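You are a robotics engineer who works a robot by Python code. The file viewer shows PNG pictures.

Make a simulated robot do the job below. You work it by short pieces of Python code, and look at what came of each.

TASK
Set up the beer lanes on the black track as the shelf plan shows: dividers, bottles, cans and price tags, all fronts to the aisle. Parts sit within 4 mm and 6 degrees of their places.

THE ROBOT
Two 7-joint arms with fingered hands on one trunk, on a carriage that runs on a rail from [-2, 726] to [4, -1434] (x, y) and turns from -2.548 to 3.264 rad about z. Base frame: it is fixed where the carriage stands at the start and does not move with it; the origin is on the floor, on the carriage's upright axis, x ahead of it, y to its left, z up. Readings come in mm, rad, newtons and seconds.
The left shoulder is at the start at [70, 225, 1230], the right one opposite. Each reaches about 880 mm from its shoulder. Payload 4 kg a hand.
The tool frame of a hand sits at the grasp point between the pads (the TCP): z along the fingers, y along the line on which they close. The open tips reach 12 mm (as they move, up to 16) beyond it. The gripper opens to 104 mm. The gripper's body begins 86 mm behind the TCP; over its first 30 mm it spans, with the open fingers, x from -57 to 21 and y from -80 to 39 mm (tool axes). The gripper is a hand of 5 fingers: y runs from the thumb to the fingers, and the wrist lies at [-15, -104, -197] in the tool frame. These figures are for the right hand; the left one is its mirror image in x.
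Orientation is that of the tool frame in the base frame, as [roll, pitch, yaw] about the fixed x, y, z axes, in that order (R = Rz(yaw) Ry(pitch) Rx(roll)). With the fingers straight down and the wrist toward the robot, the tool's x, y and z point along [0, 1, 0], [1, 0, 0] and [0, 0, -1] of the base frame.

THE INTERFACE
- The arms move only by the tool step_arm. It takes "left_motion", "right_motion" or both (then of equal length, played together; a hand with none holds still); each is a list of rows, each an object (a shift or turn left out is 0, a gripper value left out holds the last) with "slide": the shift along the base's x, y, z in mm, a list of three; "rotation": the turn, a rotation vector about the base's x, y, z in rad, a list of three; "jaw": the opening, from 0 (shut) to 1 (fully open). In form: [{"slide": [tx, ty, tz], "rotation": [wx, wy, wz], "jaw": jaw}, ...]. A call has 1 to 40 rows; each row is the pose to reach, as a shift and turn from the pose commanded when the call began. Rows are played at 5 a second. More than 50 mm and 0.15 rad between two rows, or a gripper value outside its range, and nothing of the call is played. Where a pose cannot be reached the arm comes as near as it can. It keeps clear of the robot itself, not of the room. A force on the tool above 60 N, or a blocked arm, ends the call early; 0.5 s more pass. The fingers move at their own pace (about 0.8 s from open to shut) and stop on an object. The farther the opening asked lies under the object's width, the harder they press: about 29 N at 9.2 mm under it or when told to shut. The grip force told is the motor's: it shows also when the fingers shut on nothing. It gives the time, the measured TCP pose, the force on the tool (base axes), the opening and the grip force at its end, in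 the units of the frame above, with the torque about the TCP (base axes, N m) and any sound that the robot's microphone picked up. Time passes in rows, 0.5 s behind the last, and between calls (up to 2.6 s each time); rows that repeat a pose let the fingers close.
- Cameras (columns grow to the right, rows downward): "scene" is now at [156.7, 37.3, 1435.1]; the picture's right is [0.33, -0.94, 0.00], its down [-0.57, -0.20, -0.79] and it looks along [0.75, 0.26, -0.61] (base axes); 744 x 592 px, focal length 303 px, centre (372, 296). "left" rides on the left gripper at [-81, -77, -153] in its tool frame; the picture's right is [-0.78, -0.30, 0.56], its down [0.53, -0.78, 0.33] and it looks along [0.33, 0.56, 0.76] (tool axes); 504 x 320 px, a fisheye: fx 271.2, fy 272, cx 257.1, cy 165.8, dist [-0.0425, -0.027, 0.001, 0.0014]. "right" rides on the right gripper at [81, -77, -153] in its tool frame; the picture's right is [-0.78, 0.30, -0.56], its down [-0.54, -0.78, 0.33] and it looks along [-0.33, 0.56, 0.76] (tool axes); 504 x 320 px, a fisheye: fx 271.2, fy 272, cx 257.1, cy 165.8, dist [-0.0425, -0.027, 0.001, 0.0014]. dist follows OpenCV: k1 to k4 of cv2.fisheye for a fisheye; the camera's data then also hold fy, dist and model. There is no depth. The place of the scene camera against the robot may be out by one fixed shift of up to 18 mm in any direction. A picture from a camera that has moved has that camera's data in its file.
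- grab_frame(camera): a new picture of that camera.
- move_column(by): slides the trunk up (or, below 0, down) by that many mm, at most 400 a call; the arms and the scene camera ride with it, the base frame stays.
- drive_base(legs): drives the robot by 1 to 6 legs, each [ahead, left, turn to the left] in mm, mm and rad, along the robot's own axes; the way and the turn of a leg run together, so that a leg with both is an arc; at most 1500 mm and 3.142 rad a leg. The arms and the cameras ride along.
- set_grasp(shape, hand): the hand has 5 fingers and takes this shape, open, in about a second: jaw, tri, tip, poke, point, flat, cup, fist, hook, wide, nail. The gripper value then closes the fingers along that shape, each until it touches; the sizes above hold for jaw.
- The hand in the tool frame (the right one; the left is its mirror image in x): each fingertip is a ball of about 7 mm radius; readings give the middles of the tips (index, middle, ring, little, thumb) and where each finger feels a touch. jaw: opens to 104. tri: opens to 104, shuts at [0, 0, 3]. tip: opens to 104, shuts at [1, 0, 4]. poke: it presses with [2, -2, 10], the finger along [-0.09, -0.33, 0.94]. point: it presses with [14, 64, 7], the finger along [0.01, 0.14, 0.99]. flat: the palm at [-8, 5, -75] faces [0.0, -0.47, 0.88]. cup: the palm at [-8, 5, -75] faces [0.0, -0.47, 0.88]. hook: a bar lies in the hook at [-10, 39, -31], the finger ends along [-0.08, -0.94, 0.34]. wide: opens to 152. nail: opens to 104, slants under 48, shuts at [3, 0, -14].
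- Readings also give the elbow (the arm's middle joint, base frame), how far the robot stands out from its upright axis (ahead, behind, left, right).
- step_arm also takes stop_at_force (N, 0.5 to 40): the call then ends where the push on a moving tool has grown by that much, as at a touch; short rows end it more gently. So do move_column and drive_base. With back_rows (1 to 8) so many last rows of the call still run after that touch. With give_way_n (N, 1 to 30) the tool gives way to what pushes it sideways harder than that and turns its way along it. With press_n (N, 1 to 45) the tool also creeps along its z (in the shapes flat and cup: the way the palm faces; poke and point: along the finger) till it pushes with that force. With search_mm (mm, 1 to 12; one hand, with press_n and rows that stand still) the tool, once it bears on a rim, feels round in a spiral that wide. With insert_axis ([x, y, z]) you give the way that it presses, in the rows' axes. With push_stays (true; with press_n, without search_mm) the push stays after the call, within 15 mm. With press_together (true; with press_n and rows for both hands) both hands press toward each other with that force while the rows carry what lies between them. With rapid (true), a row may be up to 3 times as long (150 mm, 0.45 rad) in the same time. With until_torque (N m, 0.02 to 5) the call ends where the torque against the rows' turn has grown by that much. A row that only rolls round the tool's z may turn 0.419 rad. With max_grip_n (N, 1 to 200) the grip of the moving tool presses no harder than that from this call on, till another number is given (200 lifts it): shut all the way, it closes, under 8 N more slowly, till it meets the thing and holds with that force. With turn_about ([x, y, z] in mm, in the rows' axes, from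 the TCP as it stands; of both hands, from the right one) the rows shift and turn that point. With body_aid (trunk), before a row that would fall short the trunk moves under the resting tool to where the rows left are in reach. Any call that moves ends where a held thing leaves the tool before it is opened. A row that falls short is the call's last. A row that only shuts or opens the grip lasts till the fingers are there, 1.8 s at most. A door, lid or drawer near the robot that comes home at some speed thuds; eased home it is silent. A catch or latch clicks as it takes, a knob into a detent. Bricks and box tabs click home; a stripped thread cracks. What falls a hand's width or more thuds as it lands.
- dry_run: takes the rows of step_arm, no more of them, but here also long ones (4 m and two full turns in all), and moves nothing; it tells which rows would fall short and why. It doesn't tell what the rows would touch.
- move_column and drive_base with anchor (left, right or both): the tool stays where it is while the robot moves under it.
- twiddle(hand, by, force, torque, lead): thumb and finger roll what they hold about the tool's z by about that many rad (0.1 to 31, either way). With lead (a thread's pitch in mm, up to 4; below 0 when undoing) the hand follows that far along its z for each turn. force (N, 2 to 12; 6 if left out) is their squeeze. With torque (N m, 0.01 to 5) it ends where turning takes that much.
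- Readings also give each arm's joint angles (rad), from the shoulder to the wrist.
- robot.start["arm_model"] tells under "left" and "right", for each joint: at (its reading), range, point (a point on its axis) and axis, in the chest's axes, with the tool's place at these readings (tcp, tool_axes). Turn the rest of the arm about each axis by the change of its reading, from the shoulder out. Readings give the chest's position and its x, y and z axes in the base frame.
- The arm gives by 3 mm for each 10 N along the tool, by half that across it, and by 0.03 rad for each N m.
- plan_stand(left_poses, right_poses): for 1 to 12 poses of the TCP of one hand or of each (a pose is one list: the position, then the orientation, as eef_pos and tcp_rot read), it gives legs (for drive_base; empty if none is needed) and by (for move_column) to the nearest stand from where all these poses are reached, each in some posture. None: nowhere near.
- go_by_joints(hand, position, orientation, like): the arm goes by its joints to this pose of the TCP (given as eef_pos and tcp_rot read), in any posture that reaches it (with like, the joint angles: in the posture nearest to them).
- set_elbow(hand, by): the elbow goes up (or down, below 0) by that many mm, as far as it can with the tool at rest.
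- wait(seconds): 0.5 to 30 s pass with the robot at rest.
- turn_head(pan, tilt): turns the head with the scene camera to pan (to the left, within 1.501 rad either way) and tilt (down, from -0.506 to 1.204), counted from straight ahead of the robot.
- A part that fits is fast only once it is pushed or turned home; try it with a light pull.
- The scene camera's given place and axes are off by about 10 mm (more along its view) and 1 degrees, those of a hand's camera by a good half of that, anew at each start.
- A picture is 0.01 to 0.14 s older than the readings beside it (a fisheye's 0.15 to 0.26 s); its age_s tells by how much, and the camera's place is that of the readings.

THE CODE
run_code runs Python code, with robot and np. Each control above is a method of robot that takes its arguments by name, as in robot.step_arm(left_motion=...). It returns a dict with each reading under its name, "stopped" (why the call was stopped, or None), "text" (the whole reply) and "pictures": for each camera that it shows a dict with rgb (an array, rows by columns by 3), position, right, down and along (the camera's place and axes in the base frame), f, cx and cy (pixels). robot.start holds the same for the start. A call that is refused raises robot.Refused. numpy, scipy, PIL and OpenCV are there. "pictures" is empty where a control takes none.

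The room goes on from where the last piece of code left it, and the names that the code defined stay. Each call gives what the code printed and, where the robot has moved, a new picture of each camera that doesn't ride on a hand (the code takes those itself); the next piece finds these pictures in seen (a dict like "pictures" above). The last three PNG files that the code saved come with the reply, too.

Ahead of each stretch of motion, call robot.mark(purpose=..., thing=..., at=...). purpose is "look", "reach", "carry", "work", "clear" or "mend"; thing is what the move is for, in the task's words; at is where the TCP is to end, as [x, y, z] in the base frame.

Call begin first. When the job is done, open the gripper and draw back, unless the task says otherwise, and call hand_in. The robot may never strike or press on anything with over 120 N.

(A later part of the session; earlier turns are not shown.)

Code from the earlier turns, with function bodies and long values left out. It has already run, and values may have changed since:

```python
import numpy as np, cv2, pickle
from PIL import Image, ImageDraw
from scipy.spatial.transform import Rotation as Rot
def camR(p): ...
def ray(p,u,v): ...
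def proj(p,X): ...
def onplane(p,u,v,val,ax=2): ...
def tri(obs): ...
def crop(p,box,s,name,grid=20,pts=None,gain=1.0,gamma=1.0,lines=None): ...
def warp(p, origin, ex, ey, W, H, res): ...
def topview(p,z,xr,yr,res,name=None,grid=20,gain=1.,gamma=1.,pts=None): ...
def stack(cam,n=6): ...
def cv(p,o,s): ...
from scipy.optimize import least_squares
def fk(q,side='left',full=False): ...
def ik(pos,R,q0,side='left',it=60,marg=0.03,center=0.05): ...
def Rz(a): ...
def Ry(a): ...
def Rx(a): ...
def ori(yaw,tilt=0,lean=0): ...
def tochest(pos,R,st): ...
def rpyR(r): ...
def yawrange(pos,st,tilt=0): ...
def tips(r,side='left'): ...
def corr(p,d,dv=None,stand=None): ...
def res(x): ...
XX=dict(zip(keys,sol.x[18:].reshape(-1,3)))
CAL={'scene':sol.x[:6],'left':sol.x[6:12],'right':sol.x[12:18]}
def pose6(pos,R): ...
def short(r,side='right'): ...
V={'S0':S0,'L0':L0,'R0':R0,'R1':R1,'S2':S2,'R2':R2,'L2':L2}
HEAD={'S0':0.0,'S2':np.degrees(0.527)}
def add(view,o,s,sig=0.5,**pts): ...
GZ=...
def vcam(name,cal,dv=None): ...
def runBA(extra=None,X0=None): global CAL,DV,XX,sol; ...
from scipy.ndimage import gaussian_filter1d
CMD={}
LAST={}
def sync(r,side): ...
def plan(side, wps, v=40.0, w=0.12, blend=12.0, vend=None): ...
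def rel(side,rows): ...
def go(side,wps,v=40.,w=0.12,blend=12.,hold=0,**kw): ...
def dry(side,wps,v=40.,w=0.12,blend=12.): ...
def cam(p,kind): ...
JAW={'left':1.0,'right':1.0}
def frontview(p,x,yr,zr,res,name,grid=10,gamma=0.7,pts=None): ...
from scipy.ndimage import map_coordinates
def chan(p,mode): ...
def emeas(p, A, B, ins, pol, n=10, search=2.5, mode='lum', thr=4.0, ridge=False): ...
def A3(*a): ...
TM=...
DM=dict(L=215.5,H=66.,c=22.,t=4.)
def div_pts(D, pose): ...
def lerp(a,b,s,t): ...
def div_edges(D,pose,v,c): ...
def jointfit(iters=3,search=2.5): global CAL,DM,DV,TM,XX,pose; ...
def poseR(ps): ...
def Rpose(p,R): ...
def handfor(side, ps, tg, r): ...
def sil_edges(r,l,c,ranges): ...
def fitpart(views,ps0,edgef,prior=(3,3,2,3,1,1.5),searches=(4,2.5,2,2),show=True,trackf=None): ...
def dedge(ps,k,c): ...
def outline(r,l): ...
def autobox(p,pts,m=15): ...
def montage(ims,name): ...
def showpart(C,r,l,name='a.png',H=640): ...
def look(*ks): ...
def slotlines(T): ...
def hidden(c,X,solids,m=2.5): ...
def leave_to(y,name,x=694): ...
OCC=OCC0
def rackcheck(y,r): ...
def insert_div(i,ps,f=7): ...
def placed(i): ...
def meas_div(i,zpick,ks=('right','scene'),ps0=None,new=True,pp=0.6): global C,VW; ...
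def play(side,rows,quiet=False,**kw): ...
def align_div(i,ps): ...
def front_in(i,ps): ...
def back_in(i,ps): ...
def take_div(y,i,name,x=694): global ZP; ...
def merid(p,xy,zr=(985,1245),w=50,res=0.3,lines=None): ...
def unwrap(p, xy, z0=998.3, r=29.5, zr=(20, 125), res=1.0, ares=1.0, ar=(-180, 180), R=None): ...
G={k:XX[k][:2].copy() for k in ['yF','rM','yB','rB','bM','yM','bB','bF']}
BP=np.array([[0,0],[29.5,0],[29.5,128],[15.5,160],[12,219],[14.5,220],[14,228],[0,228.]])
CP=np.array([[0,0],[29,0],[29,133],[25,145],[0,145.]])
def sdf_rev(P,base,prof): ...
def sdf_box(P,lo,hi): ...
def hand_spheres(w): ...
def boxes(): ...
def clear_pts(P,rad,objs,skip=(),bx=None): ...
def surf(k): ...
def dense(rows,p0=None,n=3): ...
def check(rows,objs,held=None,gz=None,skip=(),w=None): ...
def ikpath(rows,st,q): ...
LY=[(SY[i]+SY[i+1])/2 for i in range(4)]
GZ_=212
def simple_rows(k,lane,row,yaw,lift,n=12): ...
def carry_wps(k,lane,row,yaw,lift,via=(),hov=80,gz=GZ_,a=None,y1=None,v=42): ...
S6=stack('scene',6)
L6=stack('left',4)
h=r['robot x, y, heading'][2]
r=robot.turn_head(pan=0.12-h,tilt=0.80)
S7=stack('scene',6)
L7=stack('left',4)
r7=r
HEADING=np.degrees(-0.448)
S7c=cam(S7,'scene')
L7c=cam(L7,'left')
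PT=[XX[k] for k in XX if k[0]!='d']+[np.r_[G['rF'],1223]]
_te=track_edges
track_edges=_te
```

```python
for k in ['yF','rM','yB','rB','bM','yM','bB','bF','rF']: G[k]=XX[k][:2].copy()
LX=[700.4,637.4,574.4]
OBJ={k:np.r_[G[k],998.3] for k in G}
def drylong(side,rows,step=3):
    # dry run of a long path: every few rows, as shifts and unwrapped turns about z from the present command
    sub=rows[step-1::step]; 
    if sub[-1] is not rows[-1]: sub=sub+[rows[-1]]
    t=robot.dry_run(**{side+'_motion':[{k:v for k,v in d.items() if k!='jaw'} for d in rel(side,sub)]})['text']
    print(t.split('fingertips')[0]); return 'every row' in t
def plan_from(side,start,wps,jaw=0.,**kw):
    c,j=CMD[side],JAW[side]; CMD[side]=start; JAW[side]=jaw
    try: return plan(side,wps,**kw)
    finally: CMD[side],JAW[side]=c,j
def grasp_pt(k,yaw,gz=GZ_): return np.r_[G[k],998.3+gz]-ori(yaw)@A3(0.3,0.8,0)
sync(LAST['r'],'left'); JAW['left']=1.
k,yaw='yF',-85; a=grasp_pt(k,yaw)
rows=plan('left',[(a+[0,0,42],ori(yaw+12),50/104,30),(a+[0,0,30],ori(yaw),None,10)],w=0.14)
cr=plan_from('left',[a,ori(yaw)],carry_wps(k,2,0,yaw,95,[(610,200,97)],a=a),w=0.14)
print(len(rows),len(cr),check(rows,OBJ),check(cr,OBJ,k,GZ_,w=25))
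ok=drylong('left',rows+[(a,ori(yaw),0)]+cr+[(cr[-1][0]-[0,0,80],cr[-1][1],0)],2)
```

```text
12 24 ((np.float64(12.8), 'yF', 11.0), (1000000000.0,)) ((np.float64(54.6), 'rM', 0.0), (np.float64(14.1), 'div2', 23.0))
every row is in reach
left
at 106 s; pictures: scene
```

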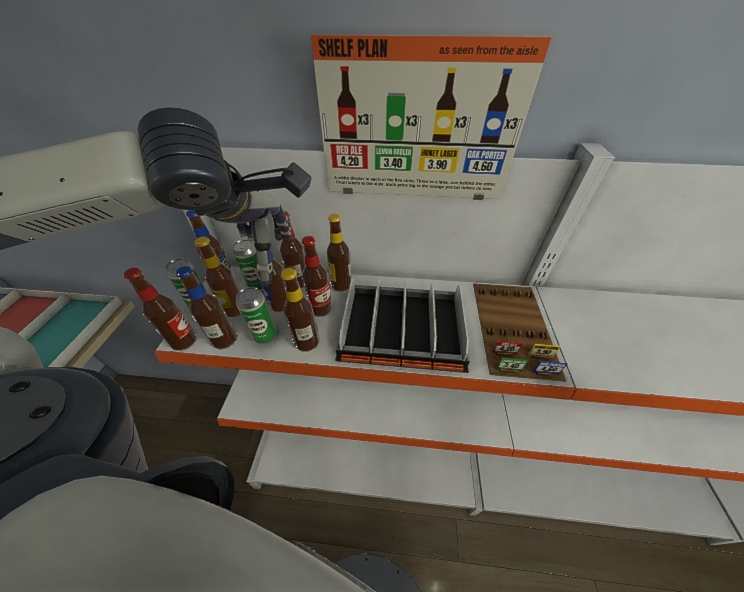

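```python
robot.mark(purpose='reach',thing='first Honey Lager bottle',at=a.tolist())
r=play('left',rows+[rows[-1]]); print(r['left_joint angles'],r['left_elbow'],r['left_fingertips'])
def capblob(p,X,col,rad=16):
    u=proj(p,X); d=np.linalg.norm(X-p['position']); R=rad*p['f']/d*1.25
    a=p['rgb'].astype(float); yy,xx=np.mgrid[:a.shape[0],:a.shape[1]]
    m={'y':(a[...,1]-a[...,2]>45)&(a[...,1]>0.68*a[...,0]),'r':(a[...,0]>1.9*a[...,1])&(a[...,0]>95)&(a[...,2]>0.75*a[...,1]),'b':(a[...,2]>a[...,0]+25)&(a[...,2]>a[...,1]+12)}[col]&(np.hypot(xx-u[0],yy-u[1])<R*1.3)
    n,lab,stt,cen=cv2.connectedComponentsWithStats(m.astype(np.uint8))
    if n<2: return None
    i=1+np.argmin(np.linalg.norm(cen[1:]-u,axis=1)+1000*(stt[1:,4]<0.25*stt[1:,4].max()))
    h=cv2.convexHull(np.argwhere(lab==i)[:,::-1].astype(np.int32)); M=cv2.moments(h)
    return onplane(p,M['m10']/M['m00'],M['m01']/M['m00'],X[2])
def ring(c,r,z,n=16): t=np.linspace(0,2*np.pi,n,endpoint=False); return np.c_[c[0]+r*np.cos(t),c[1]+r*np.sin(t),0*t+z]
VW=look('left','scene')
print('cap',capblob(VW['left'],np.r_[G[k],1223.2],k[0]),G[k])
crop(VW['left'],(170,110,400,300),5,'a.png',gamma=.7,grid=0,pts=np.r_[ring(G[k],14,1221),tips(r,'left')[[0,1,4]]])
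```

```text
t 109.1 n 13 stop  pos [ 556.   340.3 1239.4] err [ 0.06 -1.3  -0.9 ] rerr [-0.23  0.27 -0.24] F [0.6, 0.6, 0.5] T [0.01, 0.0, -0.02] w 49.7 gf 0.0
[1.183, 1.665, -1.185, 1.888, 2.11, -1.131, -0.923] [298.6, 632.6, 1439.8] [[-8.7, 32.6, 4.6], [8.3, 32.0, 3.8], [24.7, -7.4, -55.0], [36.4, -8.6, -61.8], [-0.2, -33.1, 3.2]]
cap [ 554.37  339.84 1223.2 ] [556.31 340.83]
at 109 s; pictures: scene, a.png
```

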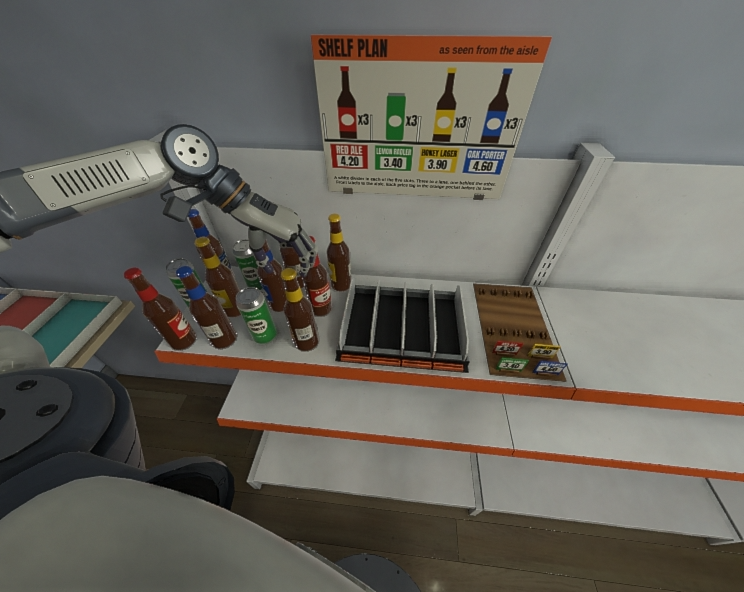

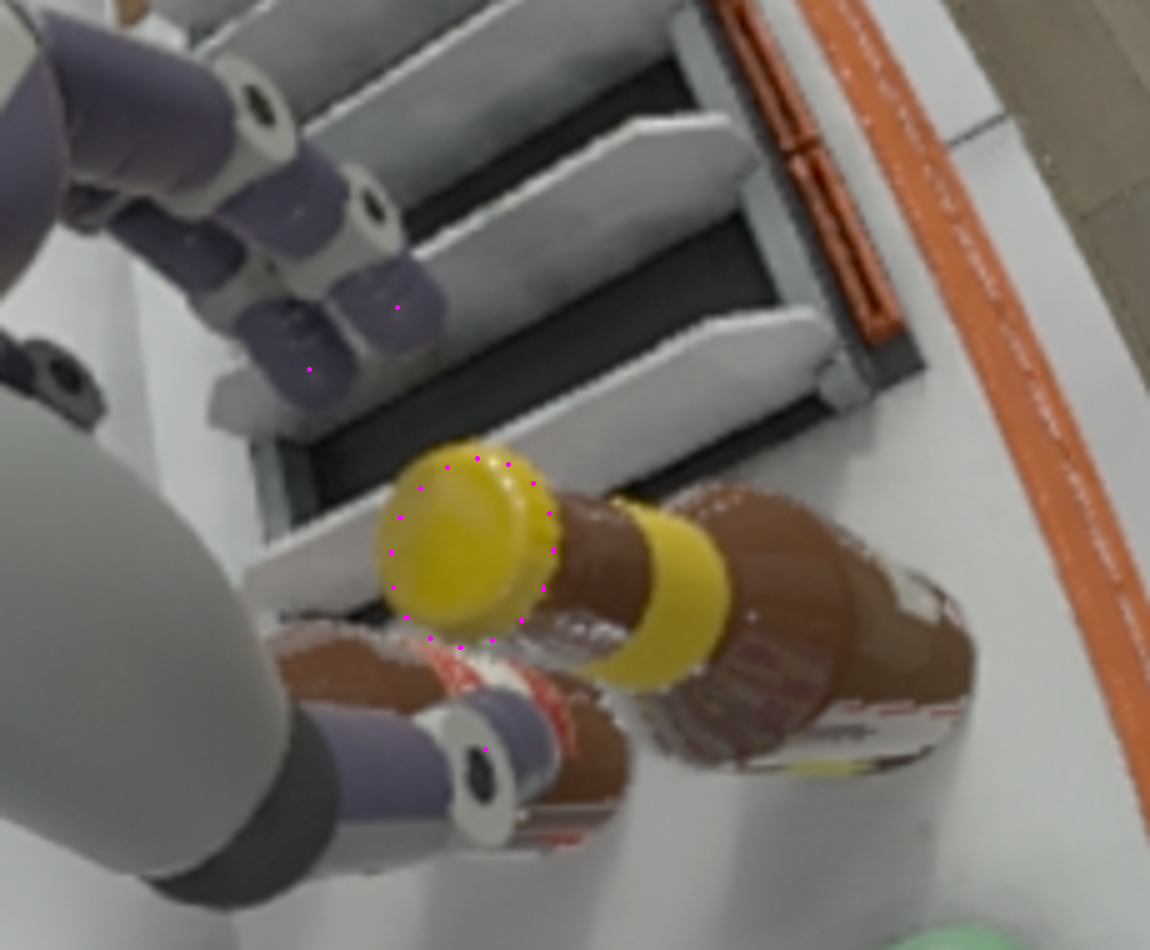

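```python
sync(r,'left'); G[k]=G[k]+[-0.8,-0.6]; a=grasp_pt(k,yaw)
rows=plan('left',[(a+[0,0,12],ori(yaw),None,14),(a,None,40/104,10)],blend=4)
r=play('left',rows+[(a,ori(yaw),0.0)]); print(r['left_fingertips'])
VW=look('left','scene')
crop(VW['left'],(170,110,400,300),5,'a.png',gamma=.7,grid=0,pts=np.r_[ring(G[k],14,1221),ring(G[k],29.5,1000),tips(r,'left')[[0,1,4]]])
```

```text
t 111.6 n 4 stop  pos [ 553.3  343.2 1210.1] err [-1.84  2.2  -0.2 ] rerr [ 0.24 -0.32  0.39] F [0.1, -0.7, 0.0] T [0.0, -0.03, -0.01] w 17.9 gf 20.1
     left_touch [[-5.6, 13.0, 3.6], [6.7, 15.1, 3.9], None, None, [0.4, -11.1, 2.8]]
[[-10.1, 15.4, 4.2], [9.5, 20.2, 4.0], [25.4, -6.7, -61.5], [35.5, -8.4, -65.8], [-0.2, -14.4, 2.5]]
at 112 s; pictures: scene, a.png
```

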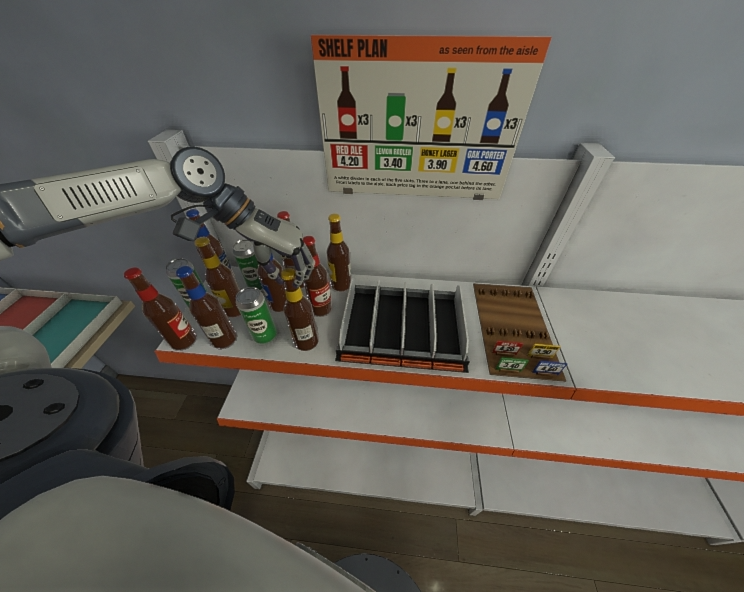

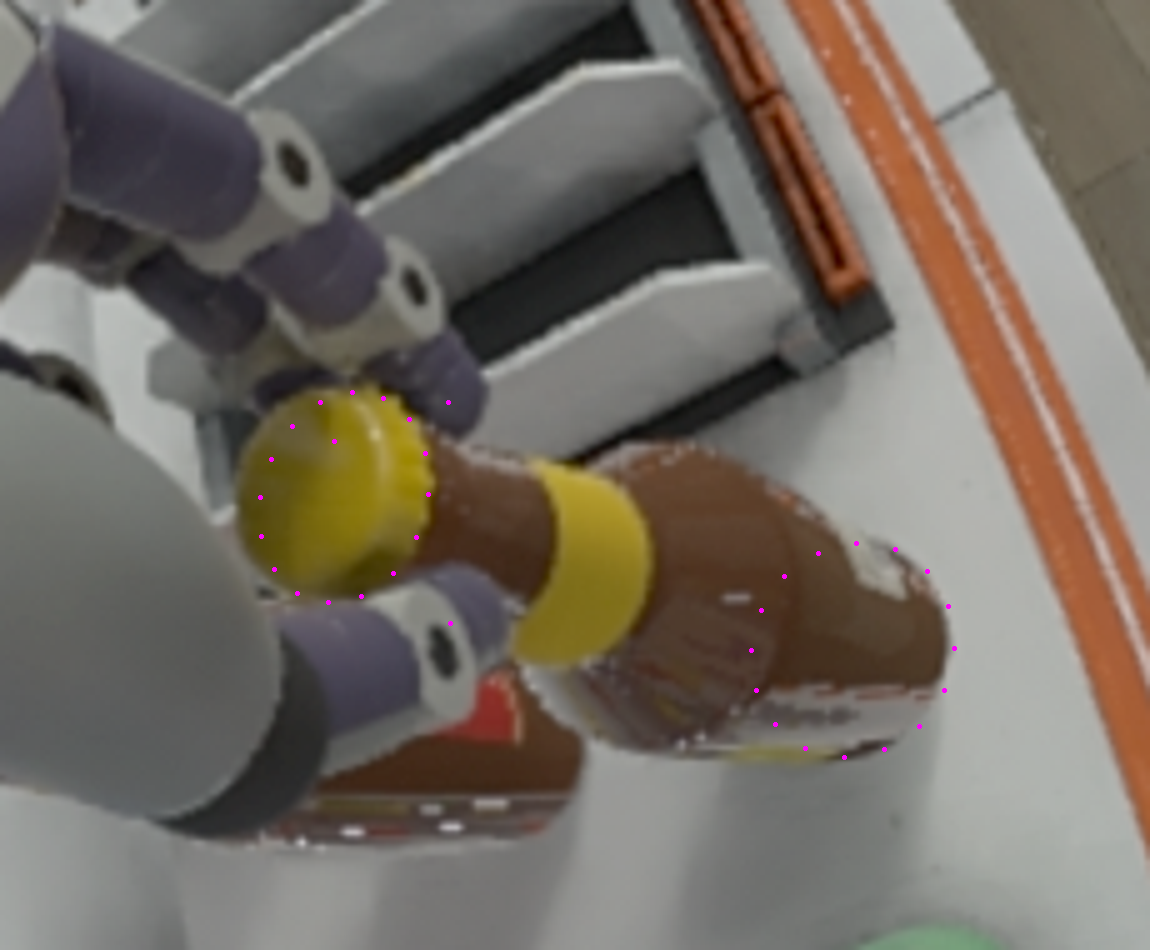

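```python
cr=plan('left',carry_wps(k,2,0,yaw,95,[(610,200,97)],a=CMD['left'][0]),w=0.14)
robot.mark(purpose='carry',thing='first Honey Lager bottle',at=[LX[0],LY[2],1215])
r=play('left',cr+[cr[-1]]*2); print(r['left_joint angles'],r['left_elbow'],r['left_fingertips'])
VW=look('left','scene')
b=A3(LX[0],LY[2],1082.7)
montage([crop(VW['left'],(170,110,420,320),4,'a.png',gamma=.7,grid=0,pts=np.r_[ring(b,14,b[2]+223),ring(b,29.5,b[2]+2)]),crop(VW['scene'],(385,160,465,320),6,'a.png',gamma=.7,grid=0,pts=np.r_[ring(b,14,b[2]+223,8),ring(b,29.5,b[2]+2)])],'a.png')
```

```text
t 117.9 n 26 stop  pos [ 700.4   76.  1295.6] err [ 0.   -0.88  0.9 ] rerr [-0.16  0.36  0.29] F [0.2, 0.02, -5.42] T [0.0, -0.05, -0.02] w 14.1 gf 29.0
     left_touch [[-4.7, 10.8, 4.6], [6.0, 14.9, 4.1], None, None, [2.7, -10.6, 3.5]]
[1.789, 0.309, -1.81, 0.977, 1.353, -1.981, 2.238] [490.0, 256.7, 1496.1] [[-7.7, 12.0, 2.9], [5.2, 19.1, 3.8], [25.1, -3.9, -66.5], [36.4, -5.8, -69.8], [2.7, -14.8, 2.5]]
at 118 s; pictures: scene, a.png
```

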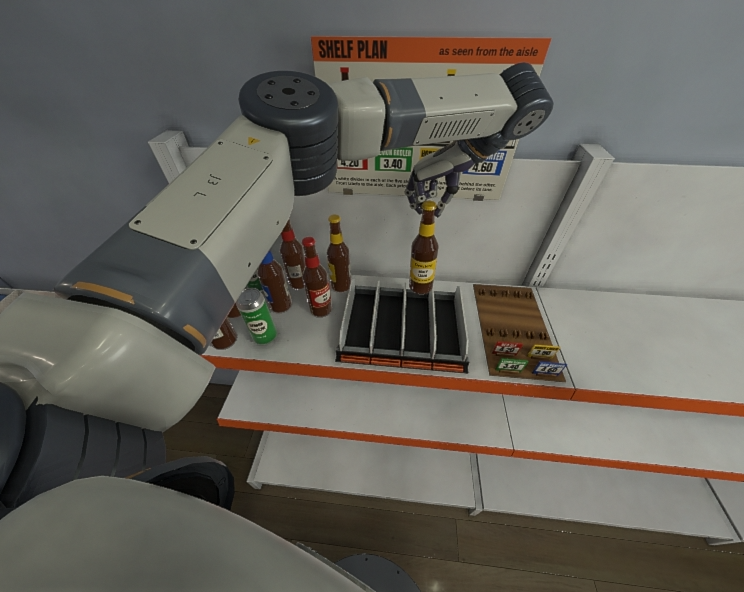

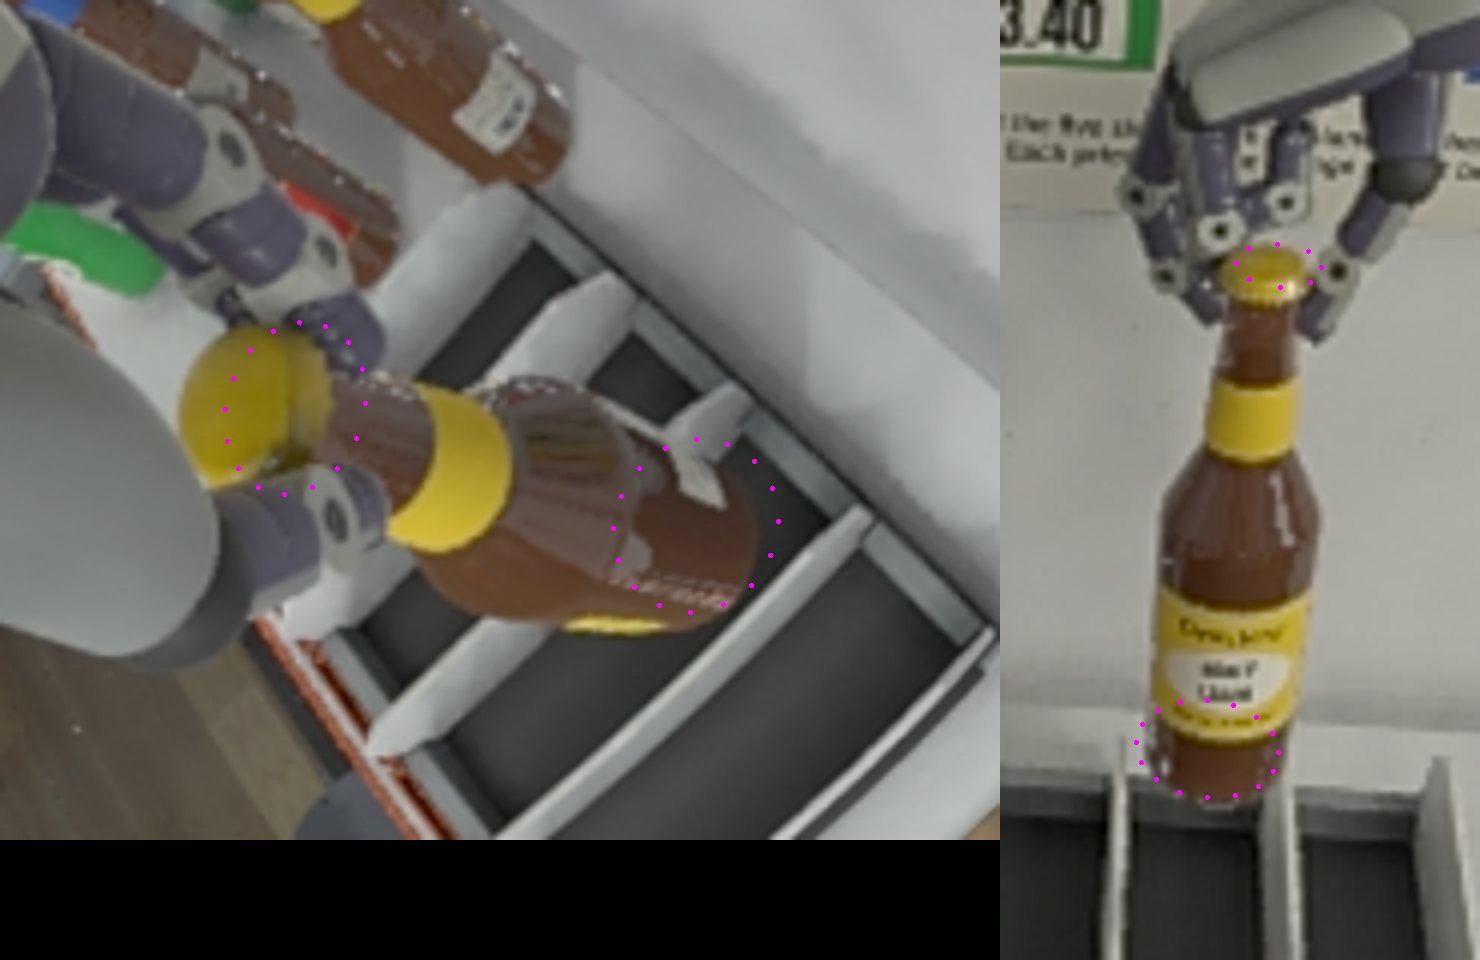

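```python
lib9=r'''
def bR(ps): return Ry(ps[4])@Rx(ps[3])
BM=dict(rb=29.6,hs=128.,h1=160.,r1=15.8,h2=188.,r2=14.2,hc=220.5,rc=14.8,ht=227.,rt=13.,l0=38.,l1=100.)
def curves(kind,c,M):
    # points (object frame) on visible outlines for camera c (object frame): list of (name, point, tangent)
    out=[]; az=np.arctan2(c[1],c[0]); D=np.hypot(c[0],c[1])
    def circ(n,h,r,a0,a1,k):
        for a in az+np.radians(np.linspace(a0,a1,k)): out.append((n,A3(r*np.cos(a),r*np.sin(a),h),A3(-np.sin(a),np.cos(a),0)))
    def sil(n,h0,r0,h1,r1,k):
        sl=(r1-r0)/(h1-h0)
        for t in np.linspace(.08,.92,k):
            h=h0+(h1-h0)*t; r=r0+(r1-r0)*t; q=(r+sl*(c[2]-h))/D
            if abs(q)<1:
                for s in(-1,1): a=az+s*np.arccos(q); out.append((n,A3(r*np.cos(a),r*np.sin(a),h),A3(sl*np.cos(a),sl*np.sin(a),1)))
    if kind=='b':
        sil('body',3,M['rb'],M['hs'],M['rb'],12); circ('base',1.5,M['rb']-.7,-65,65,12)
        sil('band',M['h1'],M['r1'],M['h2'],M['r2'],3); circ('b1',M['h1'],M['r1'],-65,65,10); circ('b2',M['h2'],M['r2'],-60,60,8)
        circ('cap',M['hc'],M['rc'],-80,80,10); circ('top',M['ht'],M['rt'],125,235,6)
    else:
        sil('body',6,M['rb'],M['g1'],M['rb'],12); circ('base',M['g0'],M['rb']-.5,-65,65,12); circ('g1',M['g1'],M['rb'],-70,70,14); circ('top',M['ht'],M['rt'],115,245,10)
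    return out
def cedge(p,u,nr,tg,se,name,col):
    a=p.get('_f')
    if a is None: a=p['_f']=p['rgb'].astype(np.float32)
    s=np.arange(-se-1,se+1.01,0.25); Q=u+s[:,None,None]*nr+np.array([-.7,0,.7])[None,:,None]*tg
    pr=np.stack([map_coordinates(a[...,i],[Q[...,1],Q[...,0]],order=1).mean(1) for i in range(3)],1); pr=gaussian_filter1d(pr,2.,axis=0,mode='nearest')
    d=np.gradient(pr,0.25,axis=0); dm=d.mean(1,keepdims=True)
    g=np.sqrt(((d-dm)**2).sum(1)+(0.6 if name in('body','base') or col=='g' and name=='top' else 0.05)*dm[:,0]**2)
    gw=g*np.exp(-0.5*(s/(se*1.0))**2); i=4+int(np.argmax(gw[4:-4]))
    while 4<i<len(s)-5 and max(g[i-1],g[i+1])>g[i]: i+=1 if g[i+1]>g[i-1] else -1
    if g[i]<4 or i in(4,len(s)-5): return None
    return s[i]+0.25*(g[i-1]-g[i+1])/(2*(g[i-1]-2*g[i]+g[i+1])-1e-9)
def ray_hit_spheres(o,X,S):
    if S is None: return False
    d=X-o; t=np.clip((S[:,:3]-o)@d/(d@d),0,1); return (np.linalg.norm(o+t[:,None]*d-S[:,:3],axis=1)<S[:,3]+1).any()
def world_hand(r):
    S=hand_spheres(max(r['left_width'],0)+4)[:-4].copy(); S[:,:3]=np.array(r['left_eef_pos'])+S[:,:3]@rpyR(r['left_tcp_rot']).T; return S
def fitgood(views,k,ps0,prior=(5,5,1.5,3,3),hand=None,others={},searches=(6,4,2.5,2,2),show=True,free=(),M=None):
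    kind='c' if k[0]=='c' else 'b'; M=dict(M or (CM if kind=='c' else BM)); prof=CP if kind=='c' else BP; col='g' if kind=='c' else k[0]
    x=np.r_[ps0,[M[f] for f in free]]; x0=x.copy(); pri=np.r_[prior,[2]*len(free)]
    for se in searches:
        meas={}; R=bR(x); Mx=dict(M,**dict(zip(free,x[5:]))); cs={}
        for v,p in views.items():
            o=p['position']; cs[v]=c=R.T@(o-x[:3]); m=[]
            for j,(n,X,T) in enumerate(curves(kind,c,Mx)):
                dv=(c-X)/np.linalg.norm(c-X)
                if n!='top' and sdf_rev(X+np.linspace(6,200,40)[:,None]*dv,np.zeros(3),prof).min()<-1.0: continue
                Xw=R@X+x[:3]; dw=R@dv
                if ray_hit_spheres(o,Xw,hand) or hidden(p,Xw,OCC,1.): continue
                line=Xw+np.linspace(8,320,50)[:,None]*dw
                if any(sdf_rev(line,b,CP if q[0]=='c' else BP).min()<1.5 for q,b in others.items() if q!=k and np.hypot(*(b[:2]-x[:2]))<260): continue
                u=proj(p,Xw); tg=proj(p,Xw+R@T*.1)-u; tg/=np.linalg.norm(tg); nr=A3(-tg[1],tg[0])
                if not(5<u[0]<p['rgb'].shape[1]-6 and 5<u[1]<p['rgb'].shape[0]-6): continue
                d=cedge(p,u,nr,tg,se*(1.5 if v!='scene' else 0.6) if se>2 else (2.5 if v!='scene' else 1.6),n,col)
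                if d is not None: m.append((j,*(u+d*nr),*nr,n))
            meas[v]=m
        def res(x,sh=False):
            R=bR(x); Mx=dict(M,**dict(zip(free,x[5:]))); r=[]
            for v,p in views.items():
                m=meas[v]
                if not m: continue
                cu=curves(kind,cs[v],Mx); X=np.array([cu[q[0]][1] for q in m]); A=np.array([q[1:5] for q in m])
                e=((proj(p,X@R.T+x[:3])-A[:,:2])*A[:,2:]).sum(1); r.append(e/(0.45 if v=='scene' else 0.9))
                if sh: nms=np.array([q[5] for q in m]); print('  ',v,' '.join('%s %.1f(%d)'%(n,np.sqrt(np.median(e[nms==n]**2)),(nms==n).sum()) for n in dict.fromkeys(nms.tolist())))
            return np.concatenate(r)
        for it in range(6):
            r0=res(x); J=np.stack([(res(x+np.eye(len(x))[i]*1e-2)-r0)/1e-2 for i in range(len(x))],1); w=1/(1+(r0/(1.5*max(1,se/2)))**2)
            H=J.T@(J*w[:,None])+np.diag(1/pri**2); x=x-np.linalg.solve(H,J.T@(w*r0)+(x-x0)/pri**2)
    if show: res(x,True); print('fit',k,x[:5],'+-',np.sqrt(np.diag(np.linalg.inv(H)))[:5],dict(zip(free,x[5:].round(1).tolist())))
    return x
def goodpts(k,ps,p):
    kind='c' if k[0]=='c' else 'b'; R=bR(ps)
    return np.array([X for n,X,T in curves(kind,R.T@(p['position']-ps[:3]),CM if kind=='c' else BM)])@R.T+ps[:3]
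def refine_scene(p):
    # take out the picture's own pose error on the track's edges and the plan's corners
    ps,C=fitpart({'scene':p},np.zeros(6),lambda *a:[],searches=(2,2),show=False,solid=lambda ps:OCC[0]); return C['scene']
'''
exec(lib9); open('lib9.py','w').write(lib9)
CM=dict(rb=29.,g0=4.,g1=124.,ht=145.,rt=25.)
VS={'left':vcam('L7',CAL,DV['L7']),'scene':vcam('S7',CAL,DV['S7'])}
for q in('yF','rM','yB'):
    fitgood(VS,q,np.r_[G[q],998.3,0,0],prior=(2,2,.1,.05,.05),others=OBJ,hand=world_hand(r7),free=('rb','h1','r1','h2','r2','hc','rc','ht'),searches=(2.5,2,2))
```

```text
left body 0.3(24) base 0.6(12) band 0.8(6) b1 0.3(10) b2 0.2(8) cap 0.2(10) top 0.2(6)
   scene body 0.5(18) base 0.3(12) band 0.2(6) b1 0.1(10) b2 0.1(8) cap 0.1(10) top 0.1(6)
fit yF [557.8  341.65 998.33  -0.03  -0.03] +- [0.31 0.24 0.1  0.05 0.05] {'rb': 29.2, 'h1': 161.8, 'r1': 16.2, 'h2': 189.1, 'r2': 14.4, 'hc': 220.9, 'rc': 14.3, 'ht': 227.0}
   left base 0.4(10) band 0.4(6) b1 0.1(10) b2 0.2(8) cap 0.2(10) top 0.3(6)
   scene base 0.2(10) band 0.1(6) b1 0.1(10) b2 0.1(7) cap 0.1(10) top 0.1(6)
fit rM [666.79 330.86 998.32   0.     0.  ] +- [0.68 0.35 0.1  0.05 0.05] {'rb': 27.4, 'h1': 162.0, 'r1': 15.5, 'h2': 188.9, 'r2': 13.7, 'hc': 221.3, 'rc': 13.6, 'ht': 227.0}
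   left body 0.3(8) base 0.1(11) band 0.2(6) b1 0.1(10) b2 0.2(7) cap 0.2(10) top 0.4(6)
   scene body 0.3(17) base 0.5(10) band 0.1(6) b1 0.0(10) b2 0.1(8) cap 0.1(10) top 0.1(6)
fit yB [764.32 293.22 998.32   0.02  -0.  ] +- [0.57 0.24 0.1  0.05 0.05] {'rb': 28.3, 'h1': 159.9, 'r1': 15.3, 'h2': 187.5, 'r2': 13.8, 'hc': 219.8, 'rc': 13.4, 'ht': 225.4}
at 118 s; pictures: none, as the robot has not moved
```

```python
BM.update(rb=29.3,h1=161.,r1=15.7,h2=188.5,r2=14.0,hc=220.7,rc=13.9,ht=226.7)
lib10=r'''
def label_angle(p,k,ps,guess=0,show=True):
    R=bR(ps); can=k[0]=='c'; zr=(35,105)
    im,cs=unwrap(p,ps[:2],ps[2],r=29.2,zr=zr,res=0.5,ares=0.5,ar=(guess-90,guess+90),R=R)
    a=np.arange(guess-90,guess+90,0.5); h=np.arange(zr[1],zr[0],-0.5); f=im.astype(float)
    wht=f[...,0] if k[0] in 'cb' else f[...,2] if k[0]=='y' else f[...,1]
    hw,hh,hc=(48,26,67) if can else (57,17.5,69.5)
    best=[]
    for c in np.arange(guess-25,guess+25.1,0.25):
        row=[]
        for dh in(-3,-1.5,0,1.5,3):
            rho=np.hypot((a[None]-c)/hw,(h[:,None]-hc-dh)/hh); m=(rho<1.22)&(rho>0.72)&(cs>0.25); w=cs[m]
            t=1/(1+np.exp((rho[m]-1)/0.045)); y=wht[m]; A=np.c_[t,np.ones_like(t),t*(a[None].repeat(len(h),0)[m]-c)/60]*np.sqrt(w)[:,None]; yy=y*np.sqrt(w)
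            co=np.linalg.lstsq(A,yy,rcond=None)[0]; row.append((((A@co-yy)**2).sum()/w.sum(),c,dh))
        best.append(min(row))
    e,c,dh=min(best)
    # middle of the dark lettering
    lum=f.mean(2); ct=c
    for _ in range(4):
        m=(np.hypot((a[None]-ct)/(hw*.86),(h[:,None]-hc-dh)/(hh*.8))<1)&(cs>0.2); dk=np.clip(np.percentile(lum[m],80)*0.85-lum,0,None)*m
        ct=(dk*a[None]).sum()/max(dk.sum(),1e-6)
    print('label: oval %.1f (dh %.1f rms %.1f) text %.1f'%(c,dh,np.sqrt(e),ct))
    I=Image.fromarray(np.clip(255*(im/255.)**.7,0,255).astype(np.uint8)); d=ImageDraw.Draw(I)
    d.ellipse([(c-hw-guess+90)*2,(zr[1]-hc-dh-hh)*2,(c+hw-guess+90)*2,(zr[1]-hc-dh+hh)*2],outline=(255,0,255)); d.line([(90-guess)*2,0,(90-guess)*2,15],fill=(0,255,255)); d.line([180,125,180,140],fill=(0,255,255))
    return c,ct,I
def meas_good(k,ps0,held=True,lab=True,guess=0,prior=(5,5,1.5,3,3),ks=('left','scene'),name='a.png'):
    global VW
    VW=look(*ks); VW['scene']=corr(VW['scene'],np.zeros(6),DV['S7'])
    ps=fitgood(VW,k,ps0,prior=prior,hand=world_hand(LAST['r']),others=OBJ)
    H=228 if k[0]!='c' else 145; print('top at',ps[:3]+bR(ps)@A3(0,0,H))
    ims=[crop(p,autobox(p,goodpts(k,ps,p),18),3 if v=='left' else 5,name,grid=0,gamma=.7,pts=goodpts(k,ps,p)) for v,p in VW.items()]
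    al=None
    if lab:
        c,ct,I=label_angle(VW['scene'],k,ps,guess); ims.append(I); al=(c+ct)/2
    montage(ims,name); return ps,al
'''
exec(lib10); open('lib10.py','w').write(lib10)
ps,al=meas_good('yF',A3(698,76,1083.5,0,0))
c,ct,I=label_angle(vcam('S2',CAL,DV['S2']),'rM',np.r_[G['rM'],998.3,0,0],50); I.save('b.png')
```

```text
left body 0.8(22) base 1.3(6) band 1.4(3) b1 0.5(10) b2 0.2(5) cap 0.6(7) top 0.1(6)
   scene body 0.2(24) base 0.6(12) band 0.2(6) b1 0.1(10) b2 0.1(7) cap 0.3(9)
fit yF [ 692.58   74.52 1083.5    -1.9     0.6 ] +- [0.39 0.3  0.19 0.11 0.13] {}
top at [ 694.96   82.09 1311.36]
label: oval 9.0 (dh 0.0 rms 15.3) text -39.4
label: oval 36.5 (dh 1.5 rms 25.9) text -17.8
at 118 s; pictures: a.png, b.png
```

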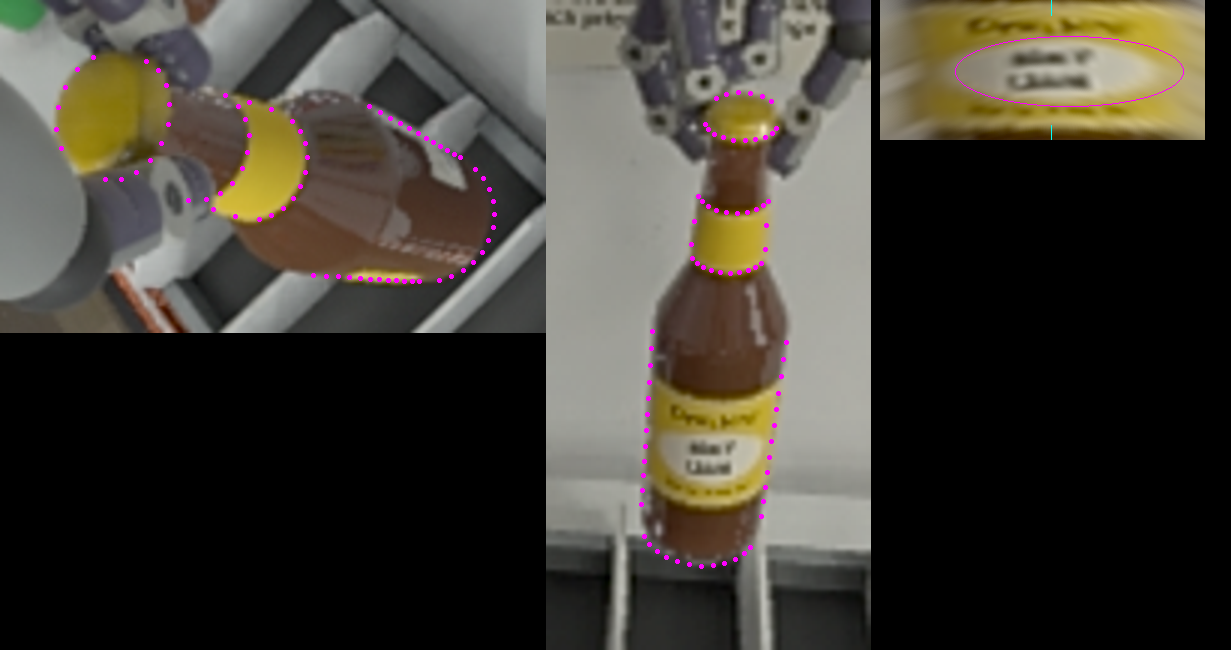

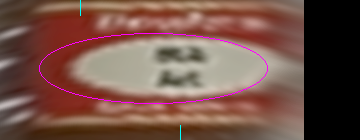

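```python
lib11=r'''
from scipy.optimize import minimize
from scipy.ndimage import gaussian_filter
def rays_grid(p,U,Vv):
    if p.get('model')=='fisheye':
        x=(U-p['cx'])/p['f']; y=(Vv-p['cy'])/p['fy']; td=np.maximum(np.hypot(x,y),1e-9); k=p['dist']; t=td.copy()
        for i in range(12): t-=(t*(1+k[0]*t**2+k[1]*t**4+k[2]*t**6+k[3]*t**8)-td)/(1+3*k[0]*t**2+5*k[1]*t**4+7*k[2]*t**6+9*k[3]*t**8)
        d=np.stack([x/td*np.sin(t),y/td*np.sin(t),np.cos(t)],-1)
    else: d=np.stack([(U-p['cx'])/p['f'],(Vv-p['cy'])/p['f'],np.ones_like(U)],-1)
    return d@camR(p).T
LM={'b':dict(hw=51.,hh=16.,hc=69.5,tw=18.,th=11.,l0=38.,l1=101.,lw=72.5),'c':dict(hw=48.,hh=26.,hc=67.,tw=33.,th=13.,l0=4.,l1=124.,lw=400.)}
def label_angle(p,k,ps,guess=0,free=('hw','hc','tw'),lim=66,hmin=None,others=None,quiet=False):
    L=dict(LM['c' if k[0]=='c' else 'b']); R=bR(ps); r=29.3; ss=4
    if k[0]=='r': L['tw']=13.
    pts=np.vstack([ring([0,0],r,h) for h in(35,105)])@R.T+ps[:3]; x0,y0,x1,y1=autobox(p,pts,3)
    U,Vv=np.meshgrid(x0-.5+(np.arange((x1-x0)*ss)+.5)/ss,y0-.5+(np.arange((y1-y0)*ss)+.5)/ss)
    d=rays_grid(p,U,Vv)@R; o=R.T@(p['position']-ps[:3]); A=(d[...,:2]**2).sum(-1); B=d[...,:2]@o[:2]; disc=B*B-A*(o[:2]@o[:2]-r*r)
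    t=(-B-np.sqrt(np.maximum(disc,0)))/A; X=o+t[...,None]*d; hit=disc>0
    a=np.degrees(np.arctan2(-X[...,1],-X[...,0])); ac=np.degrees(np.arctan2(-o[1],-o[0])); a=(a-ac+180)%360-180+ac; h=X[...,2]
    def ds(Z,s=0.45): Z=gaussian_filter(Z.astype(float),s*ss); return Z.reshape(y1-y0,ss,x1-x0,ss).mean((1,3))
    m=ds(hit&(abs(a-ac)<lim)&(abs(h-L['hc'])<L['hh']+4)&(h>(hmin or 0)),0.1)>0.6
    if others:
        Xw=X[ss//2::ss,ss//2::ss]@R.T+ps[:3]
        for i,j in np.argwhere(m):
            dw=p['position']-Xw[i,j]; dw/=np.linalg.norm(dw); line=Xw[i,j]+np.linspace(4,320,60)[:,None]*dw
            if hidden(p,Xw[i,j],OCC,1.5) or any(sdf_rev(line,b,CP if q[0]=='c' else BP).min()<2.5 for q,b in others.items() if q!=k and np.hypot(*(b[:2]-ps[:2]))<260): m[i,j]=False
    if m.sum()<25: print('label hidden'); return np.nan,np.nan,Image.new('RGB',(10,10))
    Y=p['rgb'][y0:y1,x0:x1].astype(float); an=ds(np.clip((a-ac)/60,-1.5,1.5)); sg=lambda z:1/(1+np.exp(np.clip(z,-30,30)))
    def model(c,L):
        lab=hit*sg((abs(a-c)-L['lw'])/.7); ov=hit*sg((np.hypot((a-c)/L['hw'],(h-L['hc'])/L['hh'])-1)/.02); tx=hit*sg((abs(a-c)-L['tw'])/1.5)*sg((abs(h-L['hc'])-L['th'])/.7)
        Bs=[ds(ov),ds(tx),ds(lab)]; Bs=np.stack(Bs+[np.ones_like(an),Bs[0]*an,an*Bs[2],an*an*Bs[2]],-1)
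        Am=Bs[m]; co=np.linalg.solve(Am.T@Am+np.diag([1e-3,1e-3,1e-2,1e-3,.5,.5,.5]),Am.T@Y[m]); return Bs@co
    def res(x): return np.r_[(model(x[0],dict(L,**dict(zip(free,x[1:]))))-Y)[m].ravel()/12,(x[1:]-[L[f] for f in free])/1.5]
    c0=min(np.arange(guess-24,guess+25,4),key=lambda c:(res(np.r_[c,[L[f] for f in free]])**2).sum())
    s=least_squares(res,np.r_[c0,[L[f] for f in free]]+1e-3,diff_step=None,x_scale=1.,jac='3-point',max_nfev=15); sd=np.sqrt(np.linalg.inv(s.jac.T@s.jac)[0,0]*max(1,2*s.cost/len(s.fun))*3)
    if not quiet: print('label %s %.1f +- %.1f'%(k,s.x[0],sd),dict(zip(free,s.x[1:].round(1).tolist())),'rms %.1f'%(12*np.sqrt(2*s.cost/len(s.fun))),'px',m.sum(),'cam az %.0f'%ac)
    Z=Y.copy(); Z[m]=model(s.x[0],dict(L,**dict(zip(free,s.x[1:]))))[m]; I=np.vstack([Y,Z]); I=Image.fromarray(np.clip(255*(np.clip(I,0,255)/255.)**.7,0,255).astype(np.uint8)); sc=max(2,300//I.width)
    return s.x[0],s.x[0],I.resize((I.width*sc,I.height*sc),Image.BICUBIC)
'''
exec(lib11); open('lib11.py','w').write(lib11)
ims=[label_angle(VW['scene'],'yF',ps,0,free=('hw','hc','tw','hh'))[2]]
for v in('S0','S2','S7','R2','L7'): ims.append(label_angle(vcam(v,CAL,DV[v]),'rM',np.r_[G['rM']+[.8,.3],998.3,0,0],50,free=('hw','hc','tw','hh'))[2])
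montage(ims,'a.png')
```

```text
label yF -0.5 +- 0.7 {'hw': 51.9, 'hc': 70.0, 'tw': 20.4, 'hh': 15.8} rms 18.2 px 305 cam az -4
label rM 49.5 +- 0.5 {'hw': 54.2, 'hc': 71.3, 'tw': 11.6, 'hh': 14.6} rms 18.8 px 370 cam az 30
label rM 49.5 +- 0.5 {'hw': 53.8, 'hc': 71.1, 'tw': 11.8, 'hh': 14.5} rms 19.1 px 426 cam az 30
label rM 50.3 +- 0.6 {'hw': 53.7, 'hc': 71.6, 'tw': 12.2, 'hh': 14.9} rms 15.6 px 239 cam az 21
label rM 49.2 +- 0.4 {'hw': 54.9, 'hc': 71.4, 'tw': 12.4, 'hh': 14.3} rms 7.7 px 394 cam az 74
label rM 49.8 +- 0.3 {'hw': 51.8, 'hc': 71.3, 'tw': 11.3, 'hh': 14.3} rms 11.1 px 393 cam az 20
at 118 s; pictures: a.png
```

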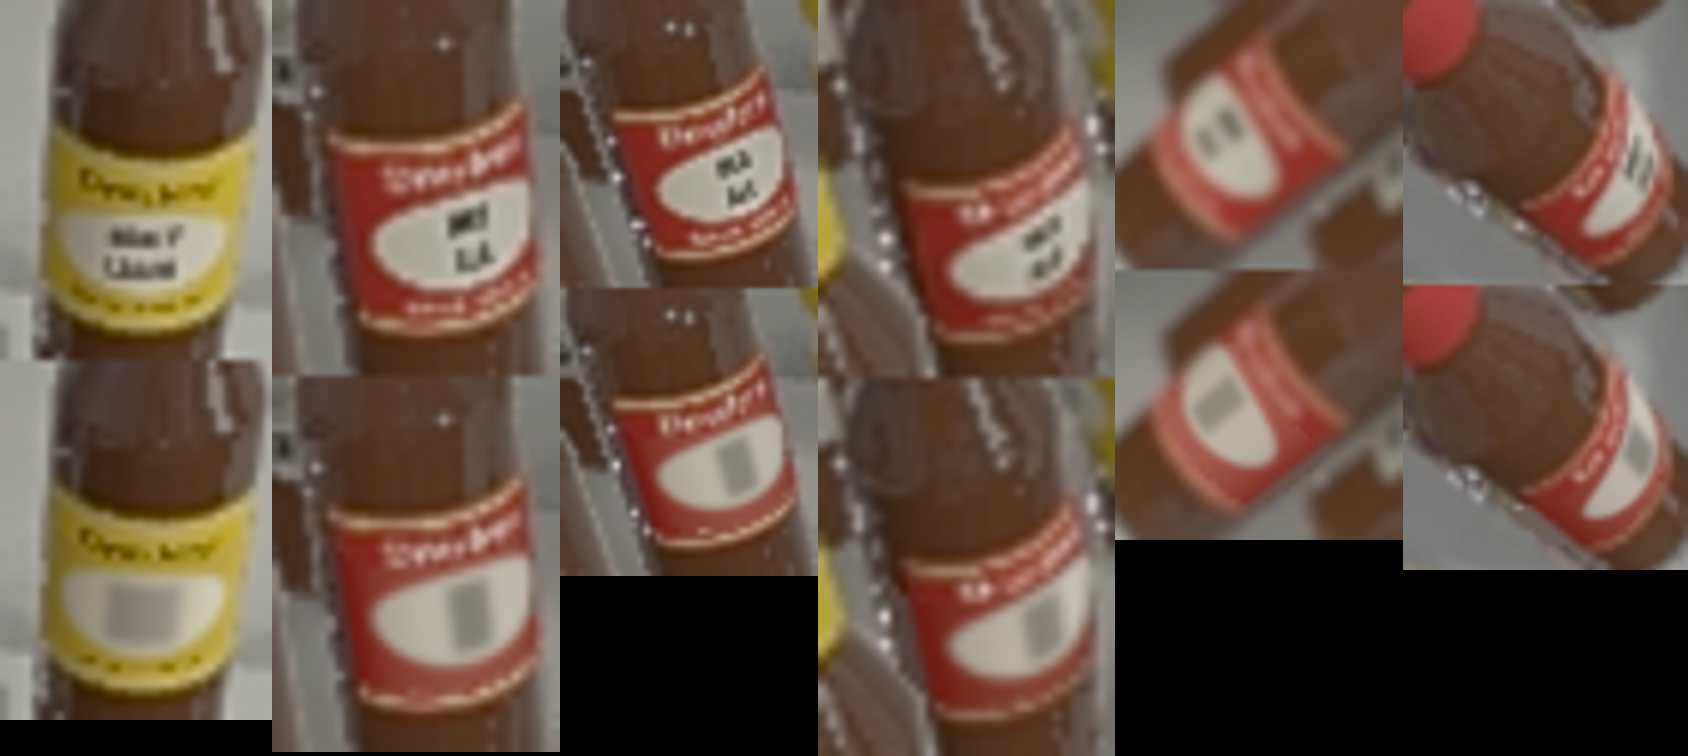

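```python
LM['b'].update(hw=53.,hc=71.,hh=15.,tw=20.)
def lower_good(ps,al,x,y,z_end=8,fix=0.,v=20):
    p,R=CMD['left']; pm=np.array(LAST['r']['left_eef_pos'])
    dR=Rz(-al)@Rot.from_rotvec(-fix*Rot.from_matrix(bR(ps)).as_rotvec()).as_matrix()
    def at(z,dR): return p+(dR@(pm-ps[:3])+A3(x,y,z)-pm)
    zt=max(1075,ps[2]-8) if ps[2]>1069 else ps[2]-2
    W=[(at(zt,dR),dR@R,None,6)]
    if ps[2]>1069: W.append((at(1062,dR),None,None,10))
    W.append((at(TM['zf']+z_end+6,dR),None,None,v)); W.append((at(TM['zf']+z_end,dR),None,None,8))
    return W
W=lower_good(ps,-0.5,LX[0],LY[2])
r=go('left',W,blend=5,hold=1); print(r['left_fingertips'])
ps,al=meas_good('yF',A3(LX[0],LY[2],1011,ps[3],ps[4]))
```

```text
t 119.8 n 8 stop  pos [ 707.3   79.9 1222.8] err [-0.91  0.59  0.68] rerr [-0.14  0.59  0.36] F [-0.1, 0.3, -5.1] T [0.02, 0.01, 0.01] w 14.6 gf 28.6
     left_touch [[-5.9, 10.2, 4.1], [8.0, 13.5, 4.0], None, None, [-1.2, -11.0, 2.6]]
[[-8.1, 13.2, 2.6], [8.5, 17.2, 3.1], [25.1, -3.9, -66.5], [36.4, -5.8, -69.8], [-2.5, -15.3, 2.2]]
   left body 0.7(24) base 0.4(5) band 1.3(4) b1 0.5(10) b2 0.2(6) cap 0.6(6) top 0.7(6)
   scene body 0.2(23) base 0.4(11) band 0.1(6) b1 0.2(10) b2 0.1(7) cap 0.4(8)
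fit yF [ 703.15   75.05 1009.75   -2.26    0.6 ] +- [0.33 0.33 0.22 0.13 0.11] {}
top at [ 705.54   84.05 1237.56]
label yF 19.8 +- 0.9 {'hw': 53.6, 'hc': 69.4, 'tw': 20.9} rms 22.1 px 233 cam az -4
at 120 s; pictures: scene, a.png
```

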